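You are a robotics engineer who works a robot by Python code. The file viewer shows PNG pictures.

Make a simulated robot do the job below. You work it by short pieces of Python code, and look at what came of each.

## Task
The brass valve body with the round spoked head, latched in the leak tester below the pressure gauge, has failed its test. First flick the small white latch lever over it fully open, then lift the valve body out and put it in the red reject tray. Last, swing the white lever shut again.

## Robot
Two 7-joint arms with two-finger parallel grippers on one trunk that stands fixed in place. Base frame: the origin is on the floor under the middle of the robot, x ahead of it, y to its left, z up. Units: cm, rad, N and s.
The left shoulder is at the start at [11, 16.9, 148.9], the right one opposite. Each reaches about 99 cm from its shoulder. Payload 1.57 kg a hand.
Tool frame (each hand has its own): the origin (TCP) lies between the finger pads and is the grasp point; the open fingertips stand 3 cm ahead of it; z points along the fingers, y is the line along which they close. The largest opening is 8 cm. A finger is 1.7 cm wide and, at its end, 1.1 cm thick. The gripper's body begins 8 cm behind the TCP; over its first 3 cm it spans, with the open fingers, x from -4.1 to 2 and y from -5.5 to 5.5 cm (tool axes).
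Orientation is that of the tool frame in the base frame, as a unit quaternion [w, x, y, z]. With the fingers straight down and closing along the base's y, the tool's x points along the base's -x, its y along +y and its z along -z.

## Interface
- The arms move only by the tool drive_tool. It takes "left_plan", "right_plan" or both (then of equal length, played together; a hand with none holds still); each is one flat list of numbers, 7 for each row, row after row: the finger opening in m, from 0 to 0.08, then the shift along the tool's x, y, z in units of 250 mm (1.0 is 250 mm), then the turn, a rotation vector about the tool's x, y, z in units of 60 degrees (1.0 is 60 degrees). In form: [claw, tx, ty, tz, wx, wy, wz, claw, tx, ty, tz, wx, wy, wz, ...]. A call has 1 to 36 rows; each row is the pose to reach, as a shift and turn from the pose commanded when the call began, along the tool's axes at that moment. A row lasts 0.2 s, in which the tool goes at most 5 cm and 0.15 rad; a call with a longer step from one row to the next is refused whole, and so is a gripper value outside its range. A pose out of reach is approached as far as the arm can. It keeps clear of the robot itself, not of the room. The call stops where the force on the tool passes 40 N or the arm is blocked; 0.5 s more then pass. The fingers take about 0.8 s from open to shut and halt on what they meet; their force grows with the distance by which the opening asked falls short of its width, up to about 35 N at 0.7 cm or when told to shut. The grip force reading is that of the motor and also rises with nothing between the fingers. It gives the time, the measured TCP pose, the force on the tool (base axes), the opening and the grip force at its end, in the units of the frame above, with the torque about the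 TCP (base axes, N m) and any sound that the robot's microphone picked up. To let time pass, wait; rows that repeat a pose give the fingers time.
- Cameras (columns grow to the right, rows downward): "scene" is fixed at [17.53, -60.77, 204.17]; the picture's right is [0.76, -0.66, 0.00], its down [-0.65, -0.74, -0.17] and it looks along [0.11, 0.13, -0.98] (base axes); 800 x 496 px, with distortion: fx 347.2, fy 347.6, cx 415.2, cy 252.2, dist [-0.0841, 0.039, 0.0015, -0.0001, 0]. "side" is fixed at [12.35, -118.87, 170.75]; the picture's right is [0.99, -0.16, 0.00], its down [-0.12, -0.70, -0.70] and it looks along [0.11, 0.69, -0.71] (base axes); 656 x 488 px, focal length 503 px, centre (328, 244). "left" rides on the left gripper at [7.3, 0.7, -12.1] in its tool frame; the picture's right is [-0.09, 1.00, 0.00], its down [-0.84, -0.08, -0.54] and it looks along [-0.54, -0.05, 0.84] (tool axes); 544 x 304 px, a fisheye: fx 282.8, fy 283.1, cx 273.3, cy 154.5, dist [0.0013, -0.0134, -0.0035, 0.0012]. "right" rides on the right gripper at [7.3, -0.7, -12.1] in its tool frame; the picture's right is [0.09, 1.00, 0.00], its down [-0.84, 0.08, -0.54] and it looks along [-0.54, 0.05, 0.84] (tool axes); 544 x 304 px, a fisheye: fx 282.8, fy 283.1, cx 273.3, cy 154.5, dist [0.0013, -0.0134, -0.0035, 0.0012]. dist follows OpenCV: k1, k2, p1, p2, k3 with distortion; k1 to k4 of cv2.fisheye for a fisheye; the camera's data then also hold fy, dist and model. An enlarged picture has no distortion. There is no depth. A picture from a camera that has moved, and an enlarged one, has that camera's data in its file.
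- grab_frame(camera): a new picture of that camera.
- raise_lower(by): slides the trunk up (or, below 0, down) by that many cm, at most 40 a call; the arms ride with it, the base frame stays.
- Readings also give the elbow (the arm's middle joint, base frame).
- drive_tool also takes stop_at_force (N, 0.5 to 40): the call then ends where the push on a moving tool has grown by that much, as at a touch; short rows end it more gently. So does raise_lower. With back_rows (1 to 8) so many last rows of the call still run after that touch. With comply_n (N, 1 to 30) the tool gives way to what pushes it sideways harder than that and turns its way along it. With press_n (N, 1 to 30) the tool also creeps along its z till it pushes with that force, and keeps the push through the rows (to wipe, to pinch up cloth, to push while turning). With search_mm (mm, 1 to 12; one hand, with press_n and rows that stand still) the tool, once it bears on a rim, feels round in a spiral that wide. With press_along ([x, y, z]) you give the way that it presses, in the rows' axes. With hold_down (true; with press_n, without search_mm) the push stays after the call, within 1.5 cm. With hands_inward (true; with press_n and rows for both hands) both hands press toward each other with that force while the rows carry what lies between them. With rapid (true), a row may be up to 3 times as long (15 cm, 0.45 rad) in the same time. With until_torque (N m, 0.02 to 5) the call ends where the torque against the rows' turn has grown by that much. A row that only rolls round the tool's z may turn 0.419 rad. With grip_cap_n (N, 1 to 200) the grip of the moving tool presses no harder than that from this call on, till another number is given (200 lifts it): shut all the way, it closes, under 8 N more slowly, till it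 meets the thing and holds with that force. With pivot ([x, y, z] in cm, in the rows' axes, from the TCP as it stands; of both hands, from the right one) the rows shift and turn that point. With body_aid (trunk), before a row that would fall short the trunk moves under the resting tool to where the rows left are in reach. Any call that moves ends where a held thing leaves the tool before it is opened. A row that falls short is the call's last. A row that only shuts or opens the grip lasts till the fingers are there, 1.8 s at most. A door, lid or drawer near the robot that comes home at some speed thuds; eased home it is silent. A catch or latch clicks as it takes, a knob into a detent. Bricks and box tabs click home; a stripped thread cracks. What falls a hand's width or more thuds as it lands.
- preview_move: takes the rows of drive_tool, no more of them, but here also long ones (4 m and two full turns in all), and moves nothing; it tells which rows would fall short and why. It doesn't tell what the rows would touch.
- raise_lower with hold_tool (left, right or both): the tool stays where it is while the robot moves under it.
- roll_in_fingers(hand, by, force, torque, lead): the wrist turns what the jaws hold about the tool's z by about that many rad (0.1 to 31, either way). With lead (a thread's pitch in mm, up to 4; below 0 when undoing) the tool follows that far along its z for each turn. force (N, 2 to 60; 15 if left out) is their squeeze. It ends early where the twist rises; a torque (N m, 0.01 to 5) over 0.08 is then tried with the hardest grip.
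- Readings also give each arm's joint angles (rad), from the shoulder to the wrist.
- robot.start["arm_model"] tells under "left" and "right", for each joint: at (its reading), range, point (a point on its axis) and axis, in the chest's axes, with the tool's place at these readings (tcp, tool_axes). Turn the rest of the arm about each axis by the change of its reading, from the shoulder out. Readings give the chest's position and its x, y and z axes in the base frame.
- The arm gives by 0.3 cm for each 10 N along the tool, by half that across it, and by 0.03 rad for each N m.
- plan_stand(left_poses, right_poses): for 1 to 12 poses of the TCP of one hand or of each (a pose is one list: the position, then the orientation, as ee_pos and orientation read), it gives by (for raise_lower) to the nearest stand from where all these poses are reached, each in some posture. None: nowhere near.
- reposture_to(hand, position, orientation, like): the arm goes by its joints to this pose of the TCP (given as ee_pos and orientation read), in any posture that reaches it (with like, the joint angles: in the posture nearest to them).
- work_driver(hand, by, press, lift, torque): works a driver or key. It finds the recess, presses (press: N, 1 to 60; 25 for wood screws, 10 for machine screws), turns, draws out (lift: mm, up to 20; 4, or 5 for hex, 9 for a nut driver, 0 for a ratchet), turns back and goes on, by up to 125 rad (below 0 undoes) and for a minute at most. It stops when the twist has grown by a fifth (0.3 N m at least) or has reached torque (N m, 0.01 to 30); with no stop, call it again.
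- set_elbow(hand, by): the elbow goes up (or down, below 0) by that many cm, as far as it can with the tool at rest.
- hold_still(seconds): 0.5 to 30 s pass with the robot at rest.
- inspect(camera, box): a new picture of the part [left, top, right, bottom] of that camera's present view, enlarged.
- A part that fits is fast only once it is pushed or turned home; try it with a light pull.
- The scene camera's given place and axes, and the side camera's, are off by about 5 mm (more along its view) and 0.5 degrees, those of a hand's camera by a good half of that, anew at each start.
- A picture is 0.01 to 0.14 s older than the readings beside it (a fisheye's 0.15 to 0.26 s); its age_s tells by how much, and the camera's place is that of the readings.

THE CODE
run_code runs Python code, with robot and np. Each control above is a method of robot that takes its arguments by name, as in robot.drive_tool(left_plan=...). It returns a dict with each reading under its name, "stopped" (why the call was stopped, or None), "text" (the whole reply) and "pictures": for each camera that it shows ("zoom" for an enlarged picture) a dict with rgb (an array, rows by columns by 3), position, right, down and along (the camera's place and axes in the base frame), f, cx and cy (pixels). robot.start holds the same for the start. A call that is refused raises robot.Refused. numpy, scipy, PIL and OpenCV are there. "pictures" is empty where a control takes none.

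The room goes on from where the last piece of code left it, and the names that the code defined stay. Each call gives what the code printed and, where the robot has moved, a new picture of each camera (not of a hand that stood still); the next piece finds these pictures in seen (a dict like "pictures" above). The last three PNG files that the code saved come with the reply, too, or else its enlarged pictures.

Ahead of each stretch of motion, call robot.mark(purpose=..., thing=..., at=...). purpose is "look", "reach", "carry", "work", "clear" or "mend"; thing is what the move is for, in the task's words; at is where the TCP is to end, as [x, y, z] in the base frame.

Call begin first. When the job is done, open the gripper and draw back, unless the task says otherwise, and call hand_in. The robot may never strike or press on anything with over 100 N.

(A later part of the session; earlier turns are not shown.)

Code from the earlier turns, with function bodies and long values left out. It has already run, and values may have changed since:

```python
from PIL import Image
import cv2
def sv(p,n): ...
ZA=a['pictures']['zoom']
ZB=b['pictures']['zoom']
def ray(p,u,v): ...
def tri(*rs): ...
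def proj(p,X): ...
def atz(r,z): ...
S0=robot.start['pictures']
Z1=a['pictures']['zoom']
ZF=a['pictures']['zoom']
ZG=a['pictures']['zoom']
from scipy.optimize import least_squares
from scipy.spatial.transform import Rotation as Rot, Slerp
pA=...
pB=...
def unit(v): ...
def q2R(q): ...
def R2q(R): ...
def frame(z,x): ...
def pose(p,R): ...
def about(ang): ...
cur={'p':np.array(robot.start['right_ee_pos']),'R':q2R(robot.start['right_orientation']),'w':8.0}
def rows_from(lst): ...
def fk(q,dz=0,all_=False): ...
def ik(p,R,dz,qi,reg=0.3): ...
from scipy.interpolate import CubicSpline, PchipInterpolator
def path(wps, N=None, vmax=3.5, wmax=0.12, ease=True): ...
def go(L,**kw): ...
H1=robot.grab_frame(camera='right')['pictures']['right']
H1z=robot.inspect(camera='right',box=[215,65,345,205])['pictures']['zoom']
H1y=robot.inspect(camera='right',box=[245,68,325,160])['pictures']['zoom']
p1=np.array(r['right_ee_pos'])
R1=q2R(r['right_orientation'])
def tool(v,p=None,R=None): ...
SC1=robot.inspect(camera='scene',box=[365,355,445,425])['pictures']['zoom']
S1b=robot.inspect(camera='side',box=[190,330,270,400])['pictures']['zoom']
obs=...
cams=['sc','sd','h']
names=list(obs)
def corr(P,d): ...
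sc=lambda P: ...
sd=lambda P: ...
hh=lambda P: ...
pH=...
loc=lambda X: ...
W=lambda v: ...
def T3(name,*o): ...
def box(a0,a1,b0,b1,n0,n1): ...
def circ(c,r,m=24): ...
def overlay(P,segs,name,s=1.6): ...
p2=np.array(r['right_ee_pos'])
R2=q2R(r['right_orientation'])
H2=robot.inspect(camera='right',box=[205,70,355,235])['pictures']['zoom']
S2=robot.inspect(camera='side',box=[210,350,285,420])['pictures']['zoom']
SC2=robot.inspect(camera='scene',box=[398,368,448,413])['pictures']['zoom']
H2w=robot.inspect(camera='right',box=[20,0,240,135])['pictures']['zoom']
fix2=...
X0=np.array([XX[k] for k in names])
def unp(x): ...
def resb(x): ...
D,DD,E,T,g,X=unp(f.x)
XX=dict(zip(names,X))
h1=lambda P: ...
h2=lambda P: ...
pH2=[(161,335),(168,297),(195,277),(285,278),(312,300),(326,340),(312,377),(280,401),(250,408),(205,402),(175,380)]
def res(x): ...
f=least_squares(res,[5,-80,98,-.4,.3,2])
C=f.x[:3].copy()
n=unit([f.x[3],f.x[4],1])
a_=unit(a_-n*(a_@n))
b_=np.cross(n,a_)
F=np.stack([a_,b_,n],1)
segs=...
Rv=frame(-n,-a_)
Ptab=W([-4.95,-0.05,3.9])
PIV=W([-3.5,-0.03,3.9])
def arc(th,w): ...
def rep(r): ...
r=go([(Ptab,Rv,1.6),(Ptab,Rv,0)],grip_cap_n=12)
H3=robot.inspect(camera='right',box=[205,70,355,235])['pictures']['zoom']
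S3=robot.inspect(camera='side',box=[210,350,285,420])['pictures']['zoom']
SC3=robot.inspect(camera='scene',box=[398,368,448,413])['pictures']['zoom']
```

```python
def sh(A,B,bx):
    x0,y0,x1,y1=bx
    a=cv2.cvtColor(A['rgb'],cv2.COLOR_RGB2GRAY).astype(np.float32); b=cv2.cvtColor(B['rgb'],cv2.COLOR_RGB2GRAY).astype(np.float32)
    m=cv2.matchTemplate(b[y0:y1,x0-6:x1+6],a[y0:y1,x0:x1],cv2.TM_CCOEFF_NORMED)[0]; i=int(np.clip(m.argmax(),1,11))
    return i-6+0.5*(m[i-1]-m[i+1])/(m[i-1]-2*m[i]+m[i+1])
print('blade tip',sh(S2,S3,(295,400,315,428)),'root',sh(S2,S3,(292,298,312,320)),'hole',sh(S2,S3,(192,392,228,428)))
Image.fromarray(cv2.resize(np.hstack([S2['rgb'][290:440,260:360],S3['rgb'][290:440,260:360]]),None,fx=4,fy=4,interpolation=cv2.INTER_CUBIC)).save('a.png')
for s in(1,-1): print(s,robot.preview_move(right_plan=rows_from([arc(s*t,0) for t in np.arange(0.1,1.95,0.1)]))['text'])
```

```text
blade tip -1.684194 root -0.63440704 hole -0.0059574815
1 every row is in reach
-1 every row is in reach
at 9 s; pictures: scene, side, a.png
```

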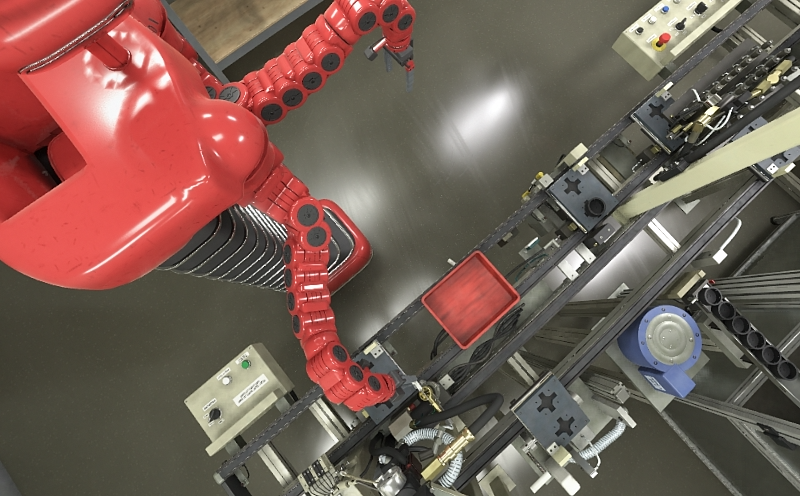

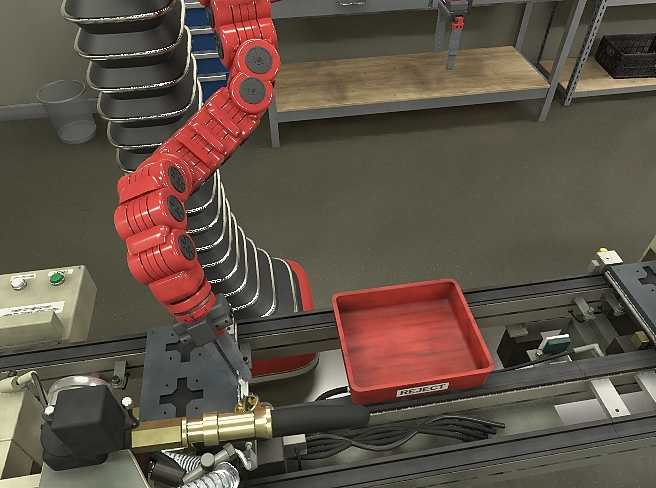

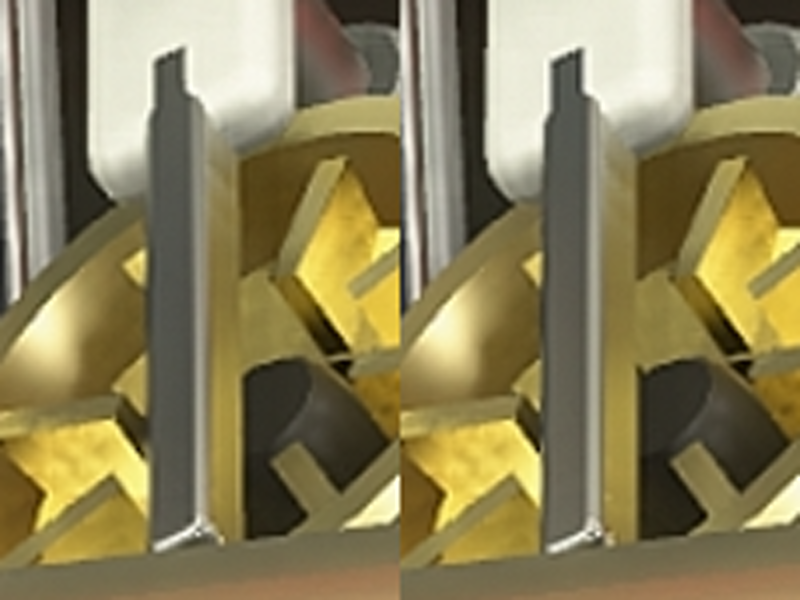

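```python
def views(tag=None):
    global HV,SV,SCV
    HV=robot.inspect(camera='right',box=[185,50,375,240])['pictures']['zoom']; sv(HV,'a.png')
    SV=robot.inspect(camera='side',box=[205,350,295,420])['pictures']['zoom']; sv(SV,'b.png')
    SCV=robot.inspect(camera='scene',box=[395,365,451,415])['pictures']['zoom']; sv(SCV,'c.png')
L=[arc(-t,0) for t in np.arange(0.03,0.25,0.03)]
robot.mark(purpose='work',thing='white latch lever',at=[float(x) for x in arc(-1.4,0)[0]])
r=go(L,until_torque=0.13); rep(r); views()
```

```text
time: 11.4
right_ee_pos: [4.86, -74.56, 100.9]
right_orientation: [0.255, 0.736, 0.627, 0.013]
right_ft_force: [1.7, -1.7, 1.1]
right_moment: [-0.16, -0.15, 0.07]
right_width: 0.79
right_grip_force: 16.3
right_joint angles: [1.286, 0.246, 0.513, 0.257, 1.173, -0.546, 0.045]
right_elbow: [-1.67, -46.21, 119.49]
right joints allow a turn about the tool's z of: [2.967, -3.142]
trunk travel left (down, up): [-80.3, 8.7]
chest position: [0.3, -0.32, 140.43]
chest axes: [[1.0, 0.0001, -0.0018], [-0.0001, 1.0, 0.002], [0.0018, -0.002, 1.0]]
loc [-5.03  0.37  4.07] rot [  0.49  -0.06 -13.03] F [ 1.99  1.73 -0.21] M [ 0.17 -0.15  0.06] Mpiv 0.026
at 11 s; pictures: scene, right, side, a.png, b.png, c.png
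```

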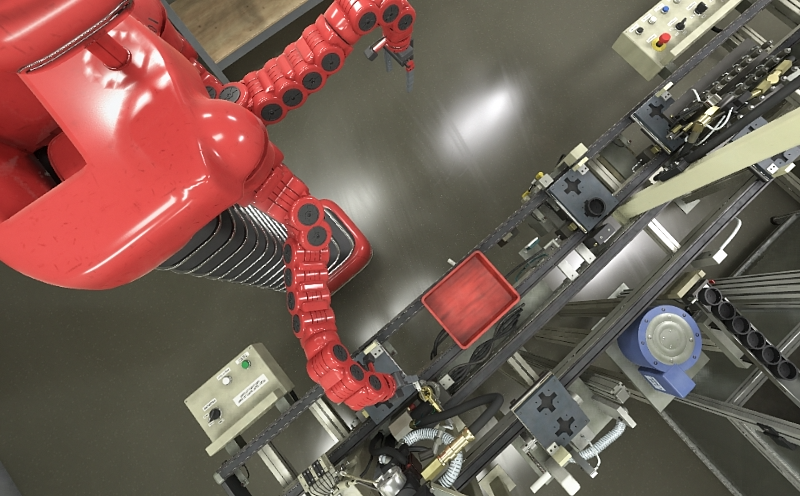

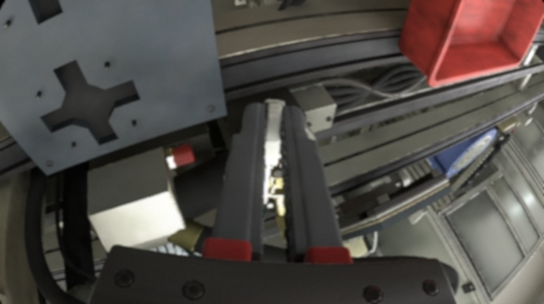

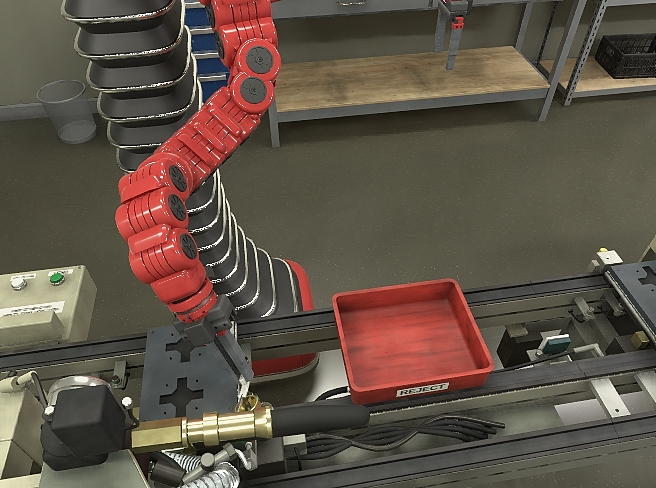

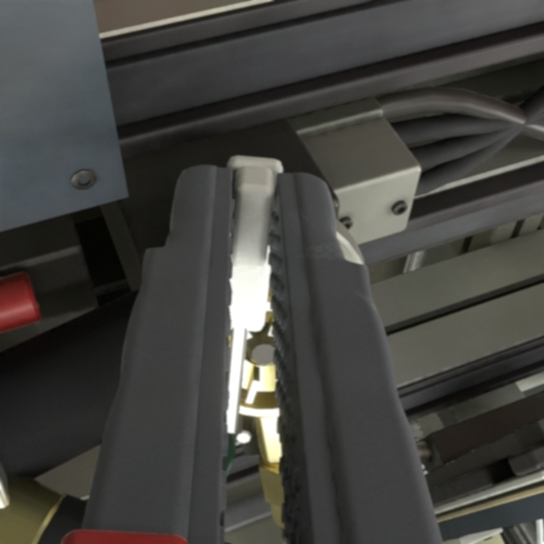

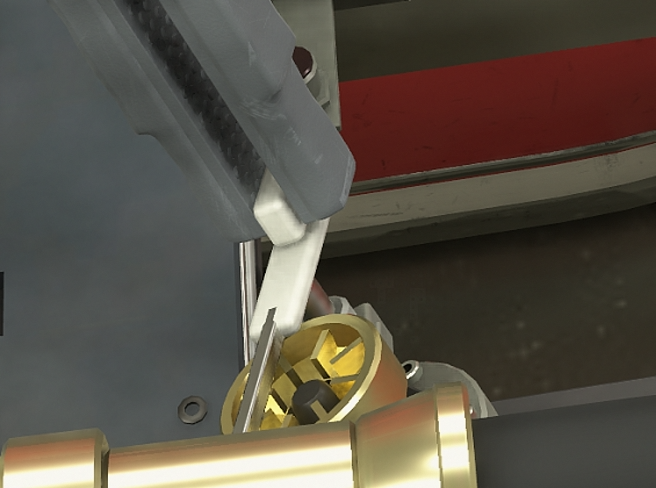

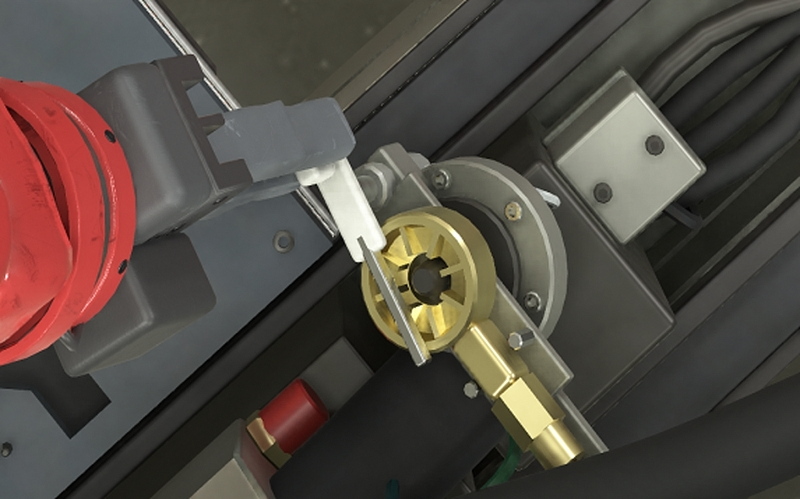

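```python
L=[arc(-t,0) for t in np.arange(0.30,1.95,0.055)]
r=go(L,until_torque=0.1); rep(r); views()
```

```text
time: 19.2
right_ee_pos: [5.9, -75.49, 101.7]
right_orientation: [0.218, 0.949, 0.178, 0.14]
right_ft_force: [3.1, -0.6, 2.3]
right_moment: [-0.02, -0.14, 0.06]
right_width: 0.78
right_grip_force: 16.1
right_joint angles: [1.29, 0.257, 0.494, 0.26, 1.136, -0.55, 1.105]
right_elbow: [-0.96, -47.05, 119.76]
right joints allow a turn about the tool's z of: [1.92, -4.014]
trunk travel left (down, up): [-80.3, 8.7]
chest position: [0.27, -0.23, 140.37]
chest axes: [[1.0, -0.0001, -0.0019], [0.0001, 1.0, 0.0018], [0.0019, -0.0018, 1.0]]
stopped in row 21 (right hand): the torque grew by the amount asked; the commanded pose is now the measured one
loc [-3.87  1.48  4.09] rot [  0.96   0.08 -72.63] F [1.43 3.56 0.77] M [ 0.15 -0.02  0.01] Mpiv -0.026
at 19 s; pictures: scene, right, side, a.png, b.png, c.png
```

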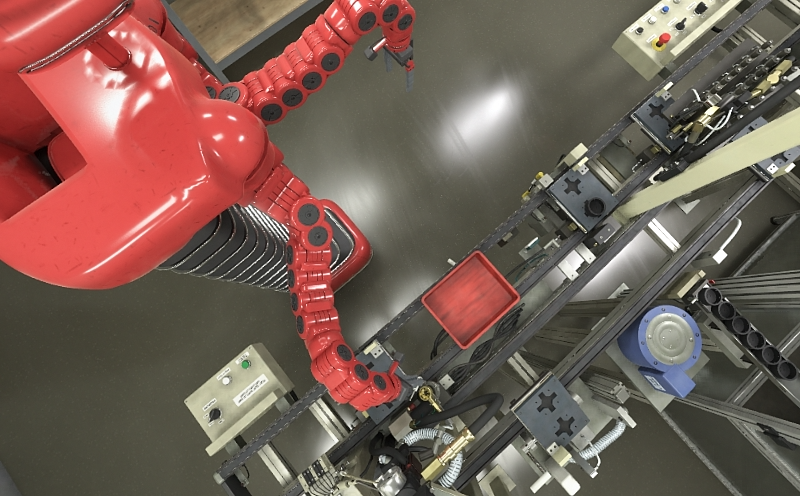

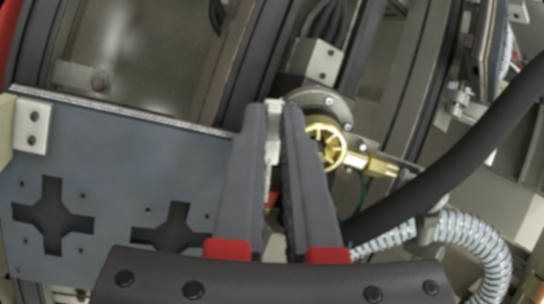

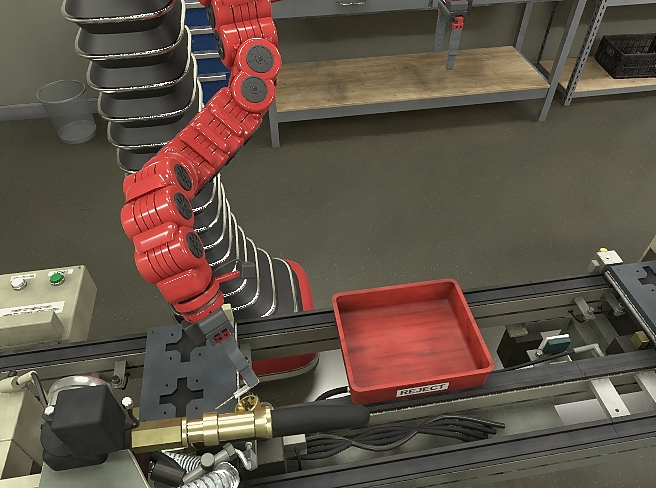

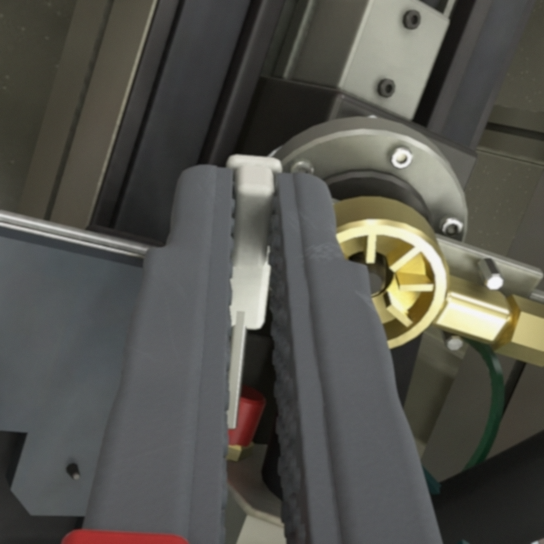

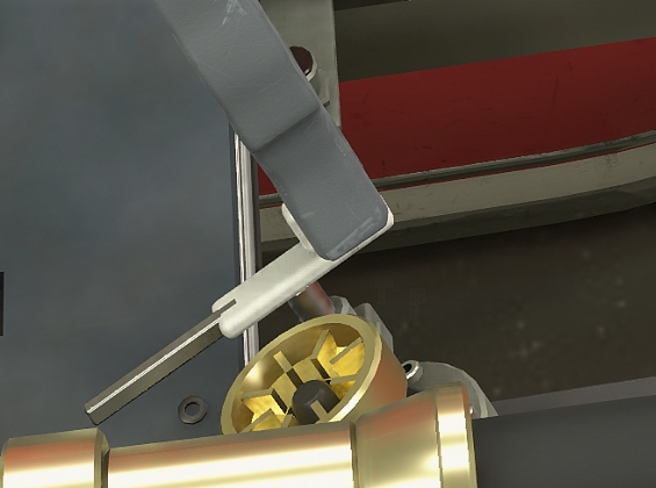

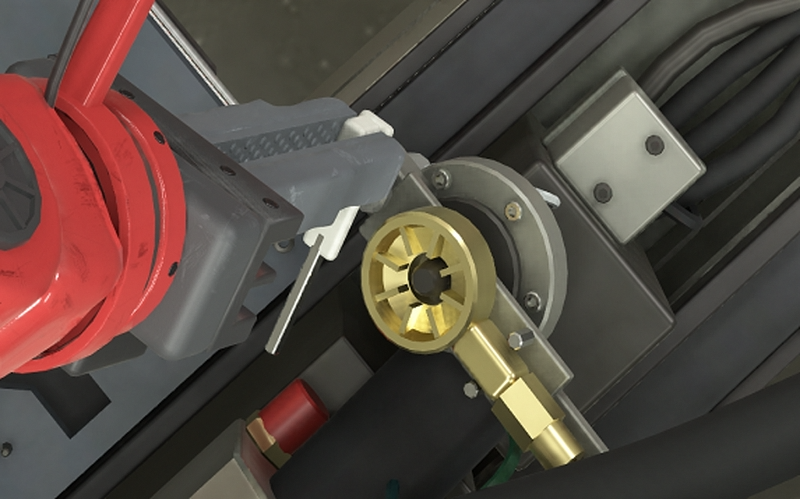

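```python
def onplane(P,u,v,h):
    o,d=ray(P,u,v); return loc(o+d*((C+h*n-o)@n)/(d@n))
def ang(P,root,tip):
    A=onplane(P,*root,0.67);B=onplane(P,*tip,0.67); return A,B,round(float(np.degrees(np.arctan2(B[1]-A[1],B[0]-A[0]))),1)
print(ang(sc(SCV),(320,235),(269,350))); print(ang(sd(SV),(234,300),(87,408)))
SVo,SCVo=SV,SCV
pc,Rc=cur['p'].copy(),cur['R']
def arc2(th,w,pc,Rc):
    Q=Rot.from_rotvec(n*th); return (PIV+Q.apply(pc-PIV),Q*Rc,w)
r=go([arc2(-t,0,pc,Rc) for t in (0.025,0.05,0.075,0.1)],until_torque=0.18); rep(r); views()
```

```text
(array([-2.97, -1.36,  0.67]), array([-1.73, -4.95,  0.67]), -71.0)
(array([-2.93, -1.34,  0.67]), array([-1.49, -4.93,  0.67]), -68.2)
time: 20.5
right_ee_pos: [6.03, -75.7, 101.75]
right_orientation: [0.212, 0.957, 0.13, 0.149]
right_ft_force: [0.8, -1.5, -1.2]
right_moment: [-0.03, -0.07, 0.05]
right_width: 0.78
right_grip_force: 15.3
right_joint angles: [1.265, 0.257, 0.506, 0.253, 1.147, -0.548, 1.197]
right_elbow: [-0.72, -47.13, 119.89]
right joints allow a turn about the tool's z of: [1.92, -4.189]
trunk travel left (down, up): [-80.3, 8.7]
chest position: [0.31, -0.36, 140.32]
chest axes: [[1.0, -0.0001, -0.0017], [0.0001, 1.0, 0.0023], [0.0017, -0.0023, 1.0]]
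loc [-3.65  1.59  4.02] rot [  0.91  -0.13 -78.34] F [ 0.93  0.2  -1.85] M [ 0.08 -0.02  0.03] Mpiv 0.013
at 21 s; pictures: scene, right, side, a.png, b.png, c.png
```

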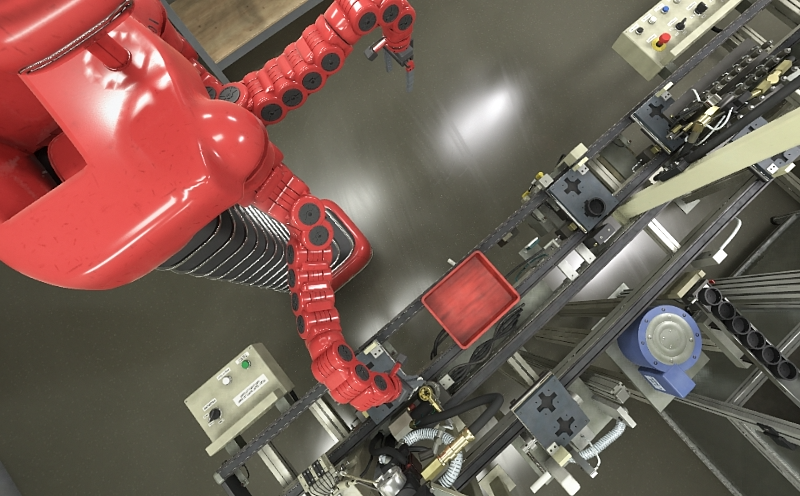

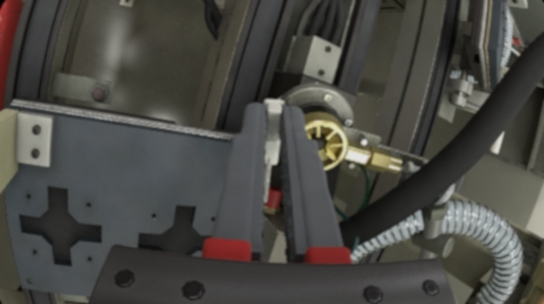

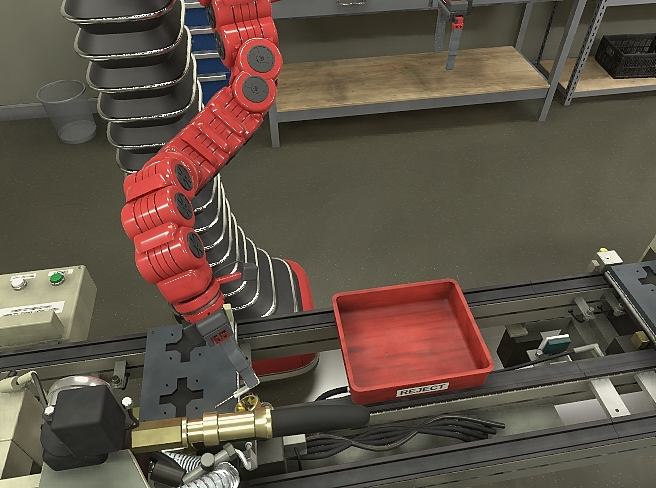

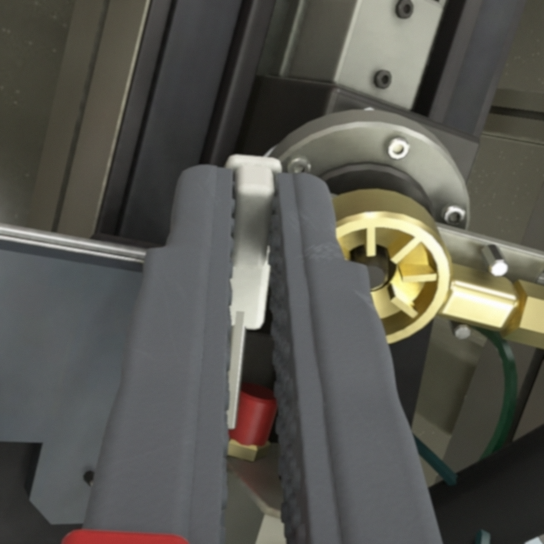

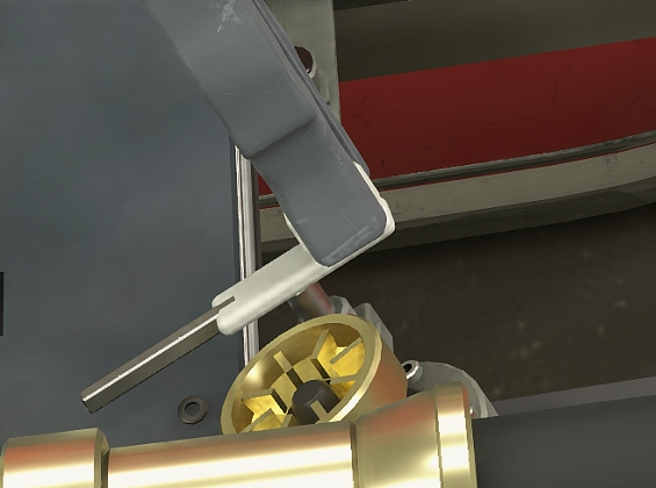

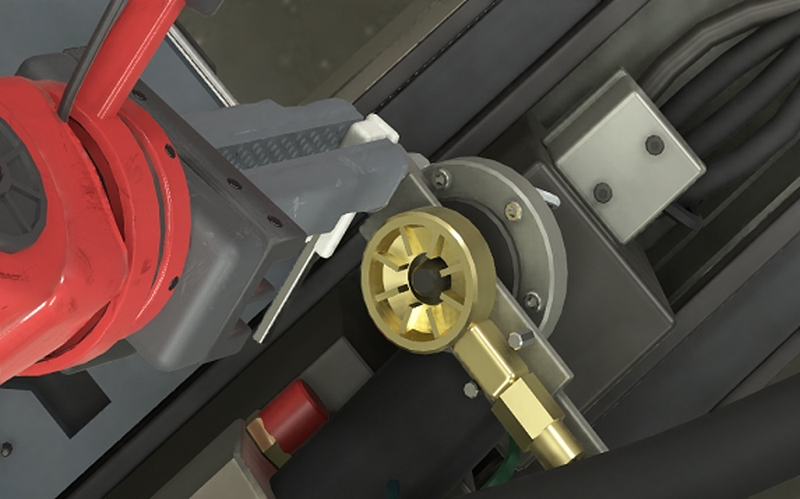

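```python
r=go([arc2(-t,0,pc,Rc) for t in np.arange(0.135,0.60,0.035)],until_torque=0.18); rep(r); views()
```

```text
time: 21.5
right_ee_pos: [6.06, -75.73, 101.77]
right_orientation: [0.208, 0.959, 0.119, 0.151]
right_ft_force: [0.3, 1.1, 0.7]
right_moment: [-0.11, 0.13, 0.08]
right_width: 0.78
right_grip_force: 16.2
right_joint angles: [1.255, 0.26, 0.51, 0.25, 1.141, -0.548, 1.215]
right_elbow: [-0.54, -47.27, 120.11]
right joints allow a turn about the tool's z of: [1.92, -4.189]
trunk travel left (down, up): [-80.2, 8.8]
chest position: [0.16, -0.38, 140.32]
chest axes: [[1.0, 0.0, -0.0015], [0.0, 1.0, 0.0017], [0.0015, -0.0017, 1.0]]
stopped in row 3 (right hand): the torque grew by the amount asked; the commanded pose is now the measured one
loc [-3.62  1.62  4.01] rot [  0.67   0.04 -79.7 ] F [-0.75  0.64  0.91] M [-0.09 -0.06  0.15] Mpiv 0.164
at 21 s; pictures: scene, side, a.png, b.png, c.png
```

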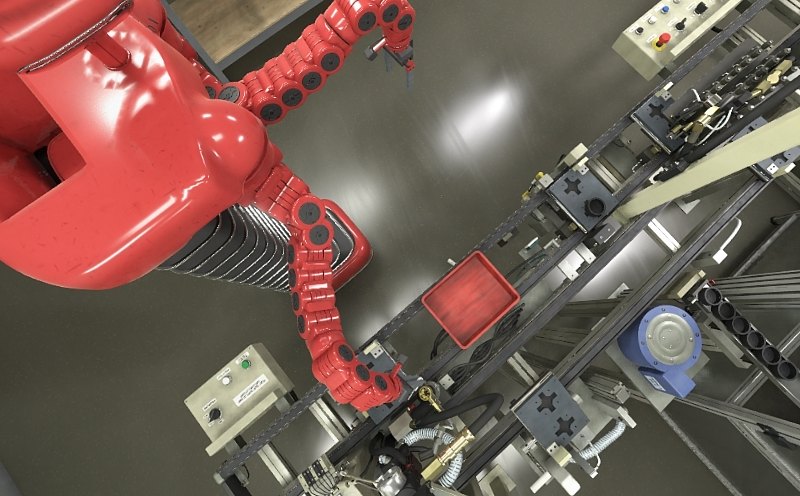

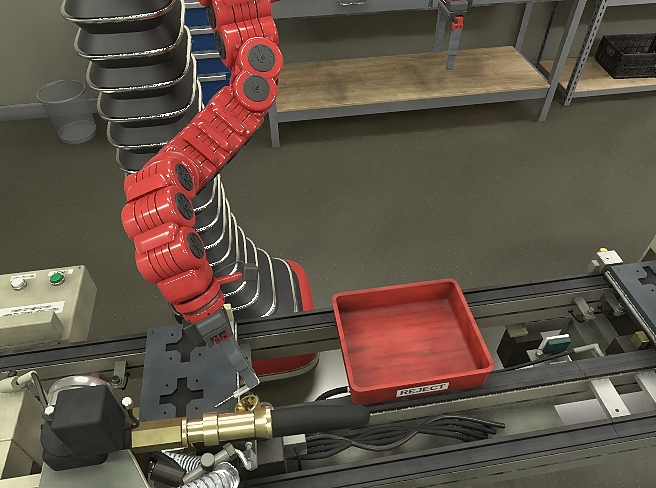

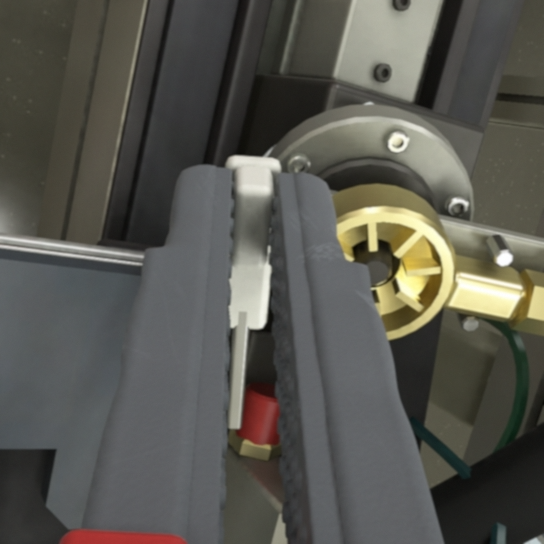

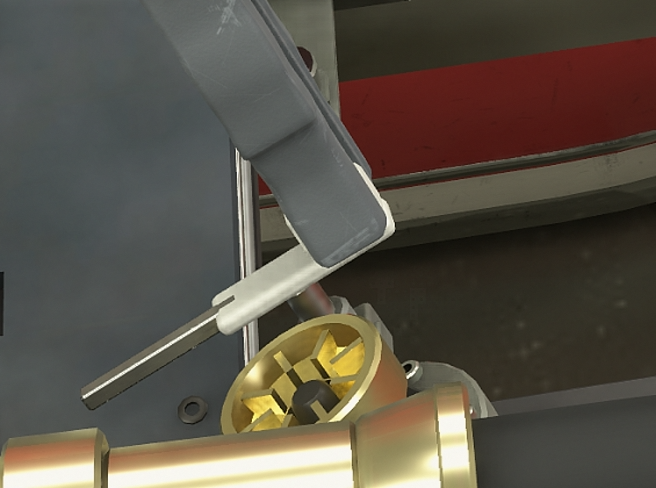

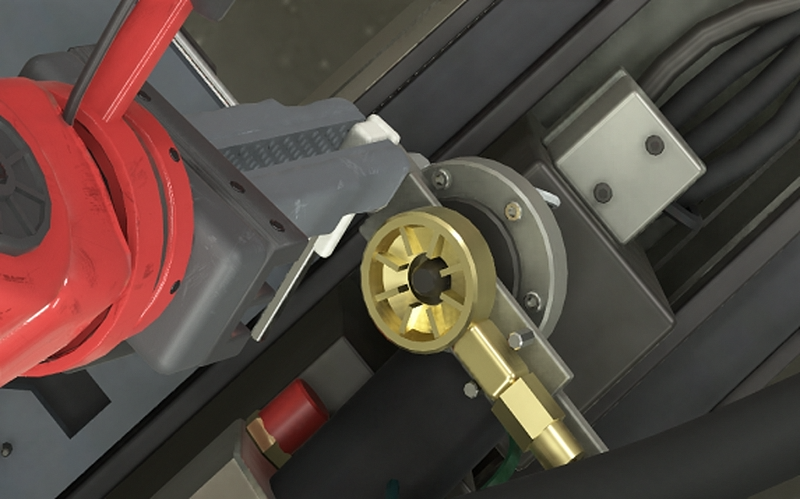

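```python
SVo,SCVo=SV,SCV
p_open,R_open=cur['p'].copy(),cur['R']
print(ang(sc(SCV),(318,236),(252,336))); print(ang(sd(SV),(233,298),(82,396)))
T3('flange screw',(sc(SCV),513,210),(hh(HV),398,143))
T3('flange screw2',(sc(SCV),532,301),(hh(HV),458,206))
T3('pinR',(sc(SCV),515,340),(hh(HV),505,258))
H4=robot.inspect(camera='right',box=[300,70,500,270])['pictures']['zoom']
segs=circ([0,0,0],1.96)+circ([0,0,-1.5],1.96)+box(2,7.3,-.7,.7,-1.4,0)
overlay(hh(H4),segs,'a.png'); overlay(sc(SCV),segs,'b.png',1.2)
```

```text
(array([-2.99, -1.44,  0.67]), array([-2.39, -5.14,  0.67]), -80.8)
(array([-3.01, -1.37,  0.67]), array([-1.98, -5.09,  0.67]), -74.4)
flange screw [-0.02  2.7  -2.42] [0.01, 0.01]
flange screw2 [ 2.22  1.43 -2.42] [0.05, 0.05]
pinR [ 3.05  1.19 -0.35] [0.03, 0.03]
at 21 s; pictures: a.png, b.png
```

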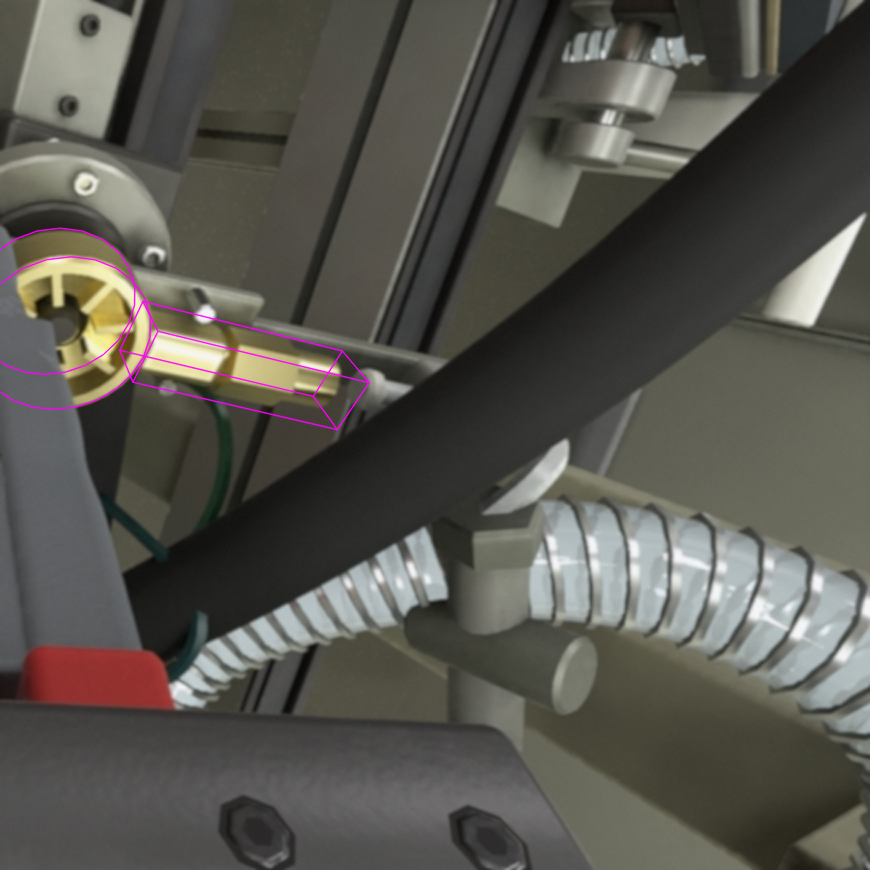

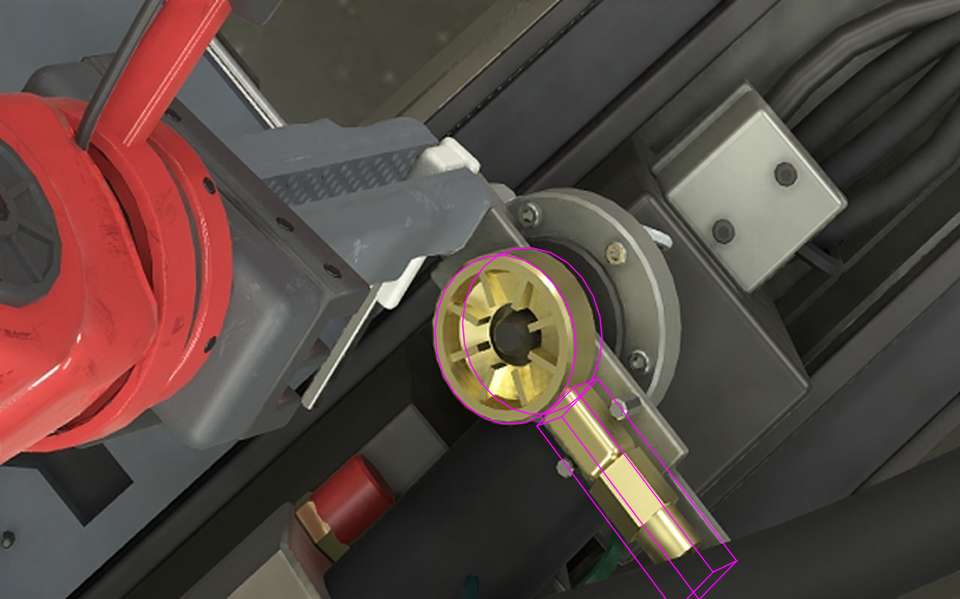

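```python
hp=np.array([(150,610),(300,535),(450,440),(600,325),(750,205),(850,115)])/1.6
spl=PchipInterpolator(np.arange(6),hp)
hose=[]
for uv in [(400,257),(425,251),(450,243),(475,235),(500,225),(550,205),(590,191)]:
    best=min((tri(ray(sc(Z1),*uv),ray(hh(H4),*spl(t))) for t in np.linspace(0,5,300)),key=lambda x:x[1][0])
    hose.append(best[0]); print(best[0],loc(best[0]),best[1])
TS=robot.inspect(camera='scene',box=[410,240,530,360])['pictures']['zoom']; sv(TS,'a.png')
TD=robot.inspect(camera='side',box=[320,270,510,415])['pictures']['zoom']; sv(TD,'b.png')
for nm,pa,pb in [('tray1',(477,251),(455,280)),('tray2',(521,298),(493,369)),('tray3',(464,349),(353,393)),('tray4',(421,299),(333,295))]:
    print(nm,tri(ray(sc(S0['scene']),*pa),ray(sd(S0['side']),*pb)))
Image.fromarray(cv2.resize(H1['rgb'][0:130,370:544],None,fx=4,fy=4,interpolation=cv2.INTER_CUBIC)).save('c.png')
```

```text
[ -0.24 -85.53 100.33] [ 4.91 -5.99  1.33] [0.0, 0.0]
[  2.08 -86.23 101.99] [ 6.19 -3.38  1.76] [0.01, 0.01]
[  4.47 -86.82 103.52] [ 7.3  -0.73  2.1 ] [0.0, 0.0]
[  6.74 -87.47 104.69] [8.35 1.69 2.13] [0.0, 0.0]
[  9.05 -88.01 105.72] [9.24 4.11 2.07] [0.01, 0.01]
[ 13.48 -89.21 107.37] [10.97  8.65  1.61] [0.1, 0.1]
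[ 15.48 -91.32 106.52] [12.6  10.02 -0.54] [1.54, 1.54]
tray1 (array([ 46.88, -59.45,  95.91]), [0.39, 0.39])
tray2 (array([ 46.89, -79.46,  96.03]), [0.05, 0.05])
tray3 (array([ 22.97, -79.36,  95.09]), [0.08, 0.08])
tray4 (array([ 23.03, -59.17,  95.91]), [0.04, 0.04])
at 21 s; pictures: a.png, b.png, c.png
```

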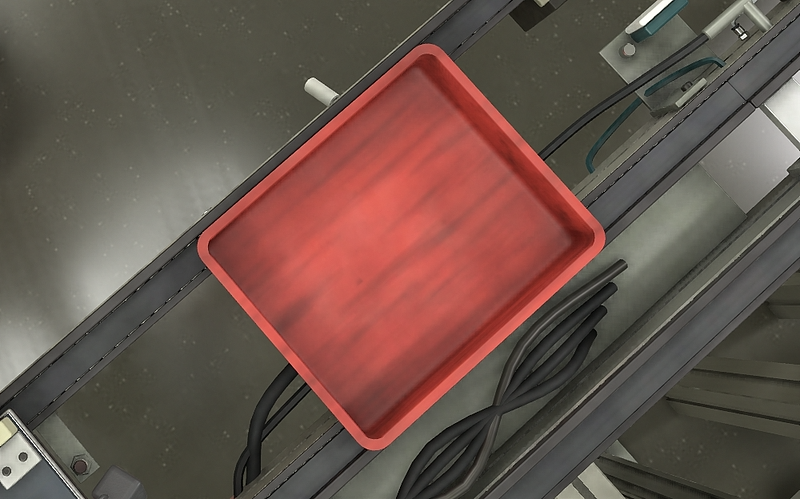

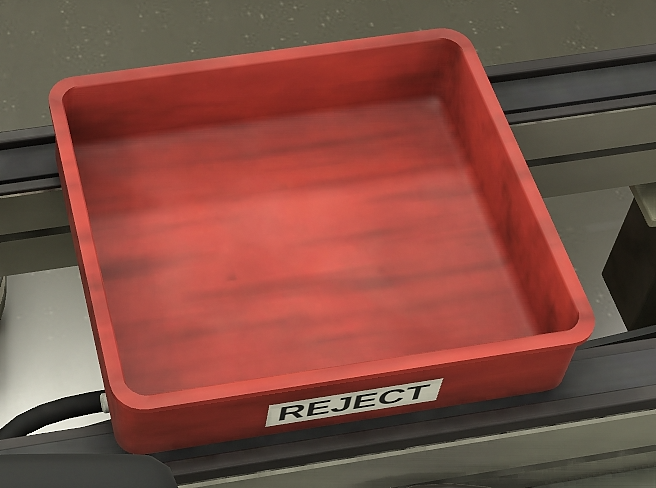

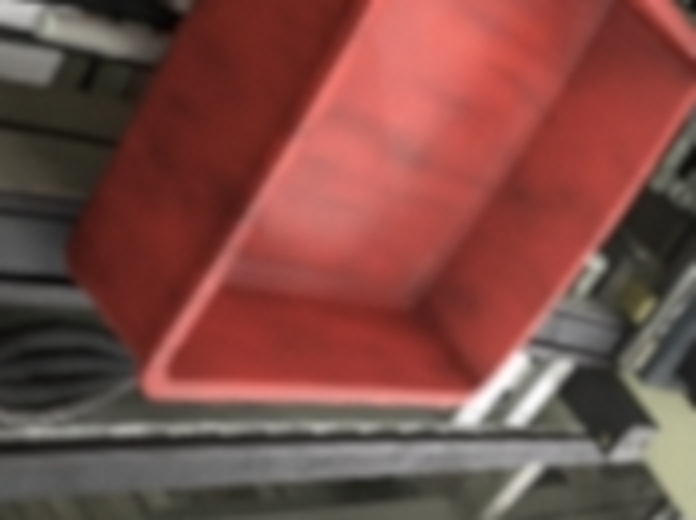

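```python
E_=[(sc(ZA),[(280,398),(350,380),(440,351),(550,313),(650,272),(300,474),(400,444),(490,415),(595,376),(700,330)]),
(hh(H4),[tuple(np.array(p)/1.6) for p in [(200,532),(300,470),(400,398),(500,325),(600,248),(300,600),(430,525),(570,438),(700,345)]]),
(h1(H1z),[(110,472),(170,505),(235,540)])]
ss=np.linspace(-9,9,721)
def hc(x): return np.stack([x[0]+x[1]*ss+x[2]*ss**2,ss,x[3]+x[4]*ss+x[5]*ss**2],1)
def resh(x):
    Q=C+hc(x)@F.T; out=[]
    for P,pts in E_:
        for uv in pts:
            o,d=ray(P,*uv); out.append(np.linalg.norm(np.cross(Q-o,d),axis=1).min()-x[6])
    return out
fh=least_squares(resh,[7.6,.42,0,2.1,.05,-.01,1.3],diff_step=1e-3,x_scale=[1,.1,.01,1,.1,.01,1]); print(fh.x,fh.fun)
HC=hc(fh.x); HR=fh.x[6]
def cyl(a,r,nn=-0.65):
    P=[W([a,r*np.cos(t),nn+r*np.sin(t)]) for t in np.linspace(0,2*np.pi,17)]; return list(zip(P[:-1],P[1:]))
segs=cyl(7.0,.52)+cyl(5.9,.8)+cyl(4.2,.8)+circ([0,0,-1.25],1.96)
H5=robot.inspect(camera='right',box=[305,110,425,210])['pictures']['zoom']
SC5=robot.inspect(camera='scene',box=[416,384,450,416])['pictures']['zoom']
overlay(hh(H5),segs,'a.png'); overlay(sc(SC5),segs,'b.png',1.3); overlay(h1(H1z),segs,'c.png')
print('tray spot',tri(ray(sc(TS),359,282),ray(sd(TD),232,278)))
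print('tray floor corner',tri(ray(sc(TS),421,78),ray(sd(TD),437,97)), tri(ray(sc(TS),573,241),ray(h1(H1),370+415/4,308/4)))
print('rim',tri(ray(sc(TS),428,43),ray(sd(TD),462,32)),tri(ray(sc(TS),197,244),ray(sd(TD),54,84)),tri(ray(sc(TS),606,240),ray(sd(TD),590,332)))
```

```text
[ 7.71  0.42 -0.    2.06  0.06 -0.01  1.17] [ 0.05  0.01  0.02 -0.05 -0.08  0.08 -0.01 -0.02 -0.03 -0.08  0.01  0.02
  0.08  0.05 -0.02  0.04 -0.01  0.02  0.01  0.06 -0.01 -0.14]
tray spot (array([ 31.19, -69.91,  90.37]), [0.12, 0.12])
tray floor corner (array([ 45.58, -61.06,  92.33]), [0.21, 0.21]) (array([ 46.02, -78.39,  91.13]), [0.12, 0.12])
rim (array([ 47.  , -59.39,  95.98]), [0.25, 0.25]) (array([ 23.09, -59.35,  96.13]), [0.06, 0.06]) (array([ 46.81, -79.35,  95.96]), [0.06, 0.06])
at 21 s; pictures: a.png, b.png, c.png
```

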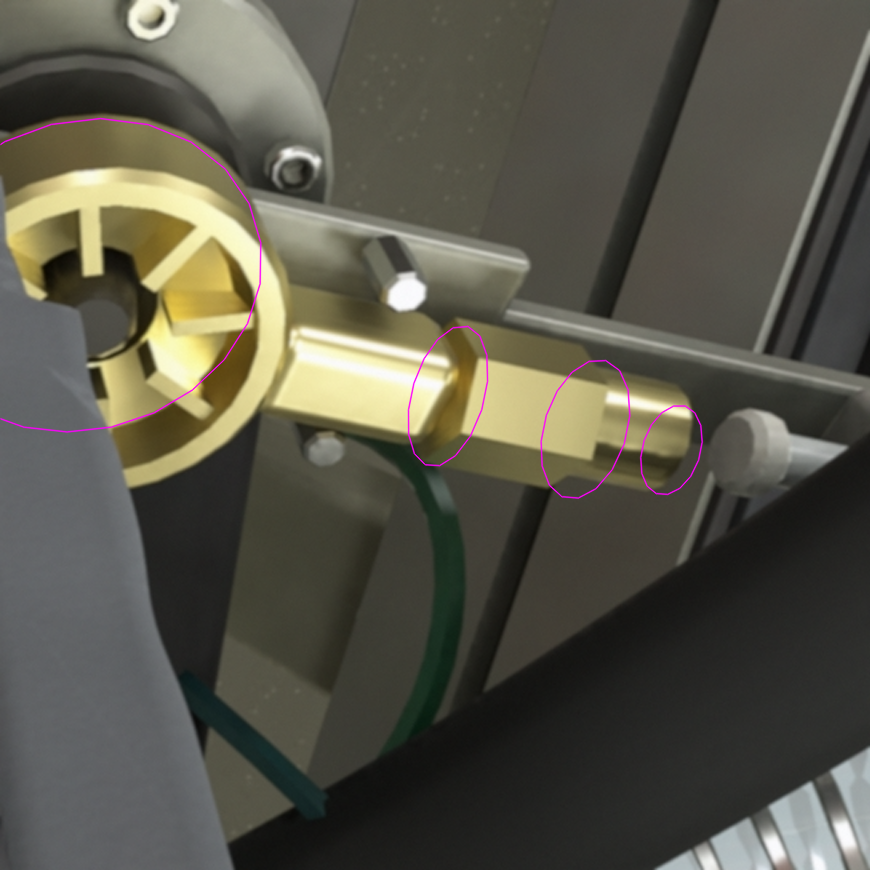

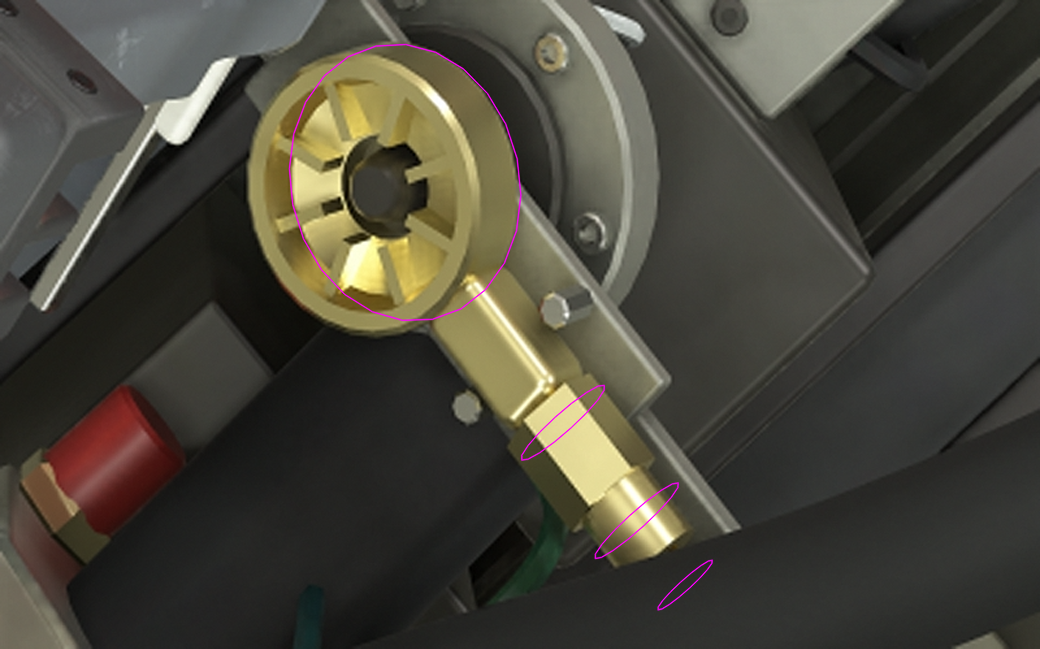

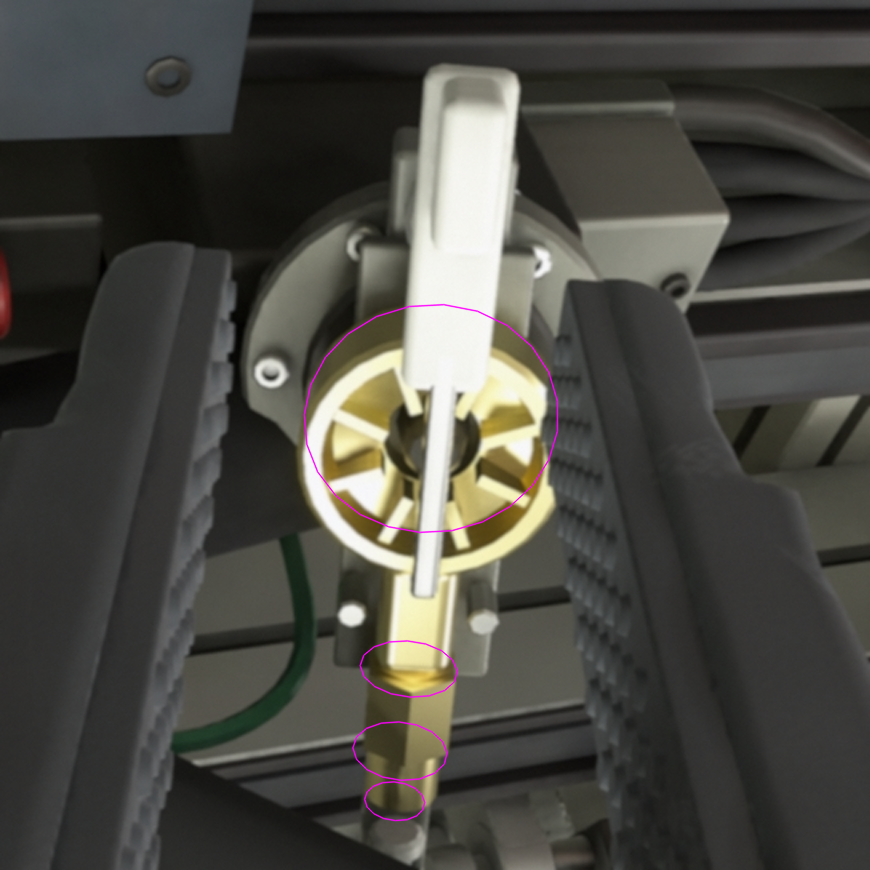

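```python
pc,Rc=cur['p'].copy(),cur['R']
robot.mark(purpose='clear',thing='white latch lever',at=[float(x) for x in pc+1.8*n])
r=go([(pc,Rc,2.2),(pc+0.6*n,Rc,2.4),(pc+1.8*n,Rc,2.8)]); rep(r)
SVa=robot.inspect(camera='side',box=[205,350,295,420])['pictures']['zoom']
print('blade shift px',sh(SVo,SVa,(75,375,130,420)))
Pg=W([0,0,1.75])
sl=Slerp([0,1],Rot.concatenate([Rc,Rv]))
L=path([(W([-1.6,0.7,6.3]),sl(0.5),4.6),(W([0,0,5.0]),sl(0.97),5.8),(W([0,0,3.4]),Rv,5.8),(Pg,Rv,5.8)],vmax=0.9,wmax=0.125)
print(len(L),robot.preview_move(right_plan=rows_from(L))['text'])
robot.mark(purpose='reach',thing='brass valve body',at=[float(x) for x in Pg])
r=go(L); rep(r); views()
```

```text
time: 22.8
right_ee_pos: [5.48, -75.13, 103.24]
right_orientation: [0.209, 0.96, 0.116, 0.149]
right_ft_force: [0.8, -0.2, 0.7]
right_moment: [0.01, -0.02, 0.02]
right_width: 2.81
right_grip_force: 0.1
right_joint angles: [1.265, 0.255, 0.532, 0.265, 1.189, -0.56, 1.258]
right_elbow: [-1.38, -46.81, 121.11]
right joints allow a turn about the tool's z of: [1.745, -4.189]
trunk travel left (down, up): [-80.2, 8.8]
chest position: [0.14, -0.4, 140.32]
chest axes: [[1.0, 0.0, -0.0014], [0.0, 1.0, 0.0019], [0.0014, -0.0019, 1.0]]
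loc [-3.62  1.6   5.7 ] rot [  0.54  -0.3  -79.98] F [0.45 0.94 0.27] M [0.03 0.01 0.01] Mpiv -0.001
blade shift px 0.024249312
17 every row is in reach
time: 26.6
right_ee_pos: [5.27, -80.03, 100.65]
right_orientation: [0.253, 0.662, 0.705, -0.017]
right_ft_force: [-0.8, 0.9, 0.1]
right_moment: [0.01, 0.02, 0.01]
right_width: 5.69
right_grip_force: 0.0
right_joint angles: [1.456, 0.337, 0.304, 0.199, 0.77, -0.536, -0.3]
right_elbow: [1.12, -51.65, 120.66]
right joints allow a turn about the tool's z of: [3.84, -2.618]
trunk travel left (down, up): [-80.2, 8.8]
chest position: [0.24, -0.43, 140.21]
chest axes: [[1.0, 0.0, -0.0015], [0.0, 1.0, 0.0022], [0.0015, -0.0022, 1.0]]
loc [-0.06 -0.01  1.76] rot [ 0.21 -0.08 -0.23] F [-0.79 -0.61  0.67] M [-0.01  0.02  0.01] Mpiv -0.008
at 27 s; pictures: scene, right, side, a.png, b.png, c.png
```

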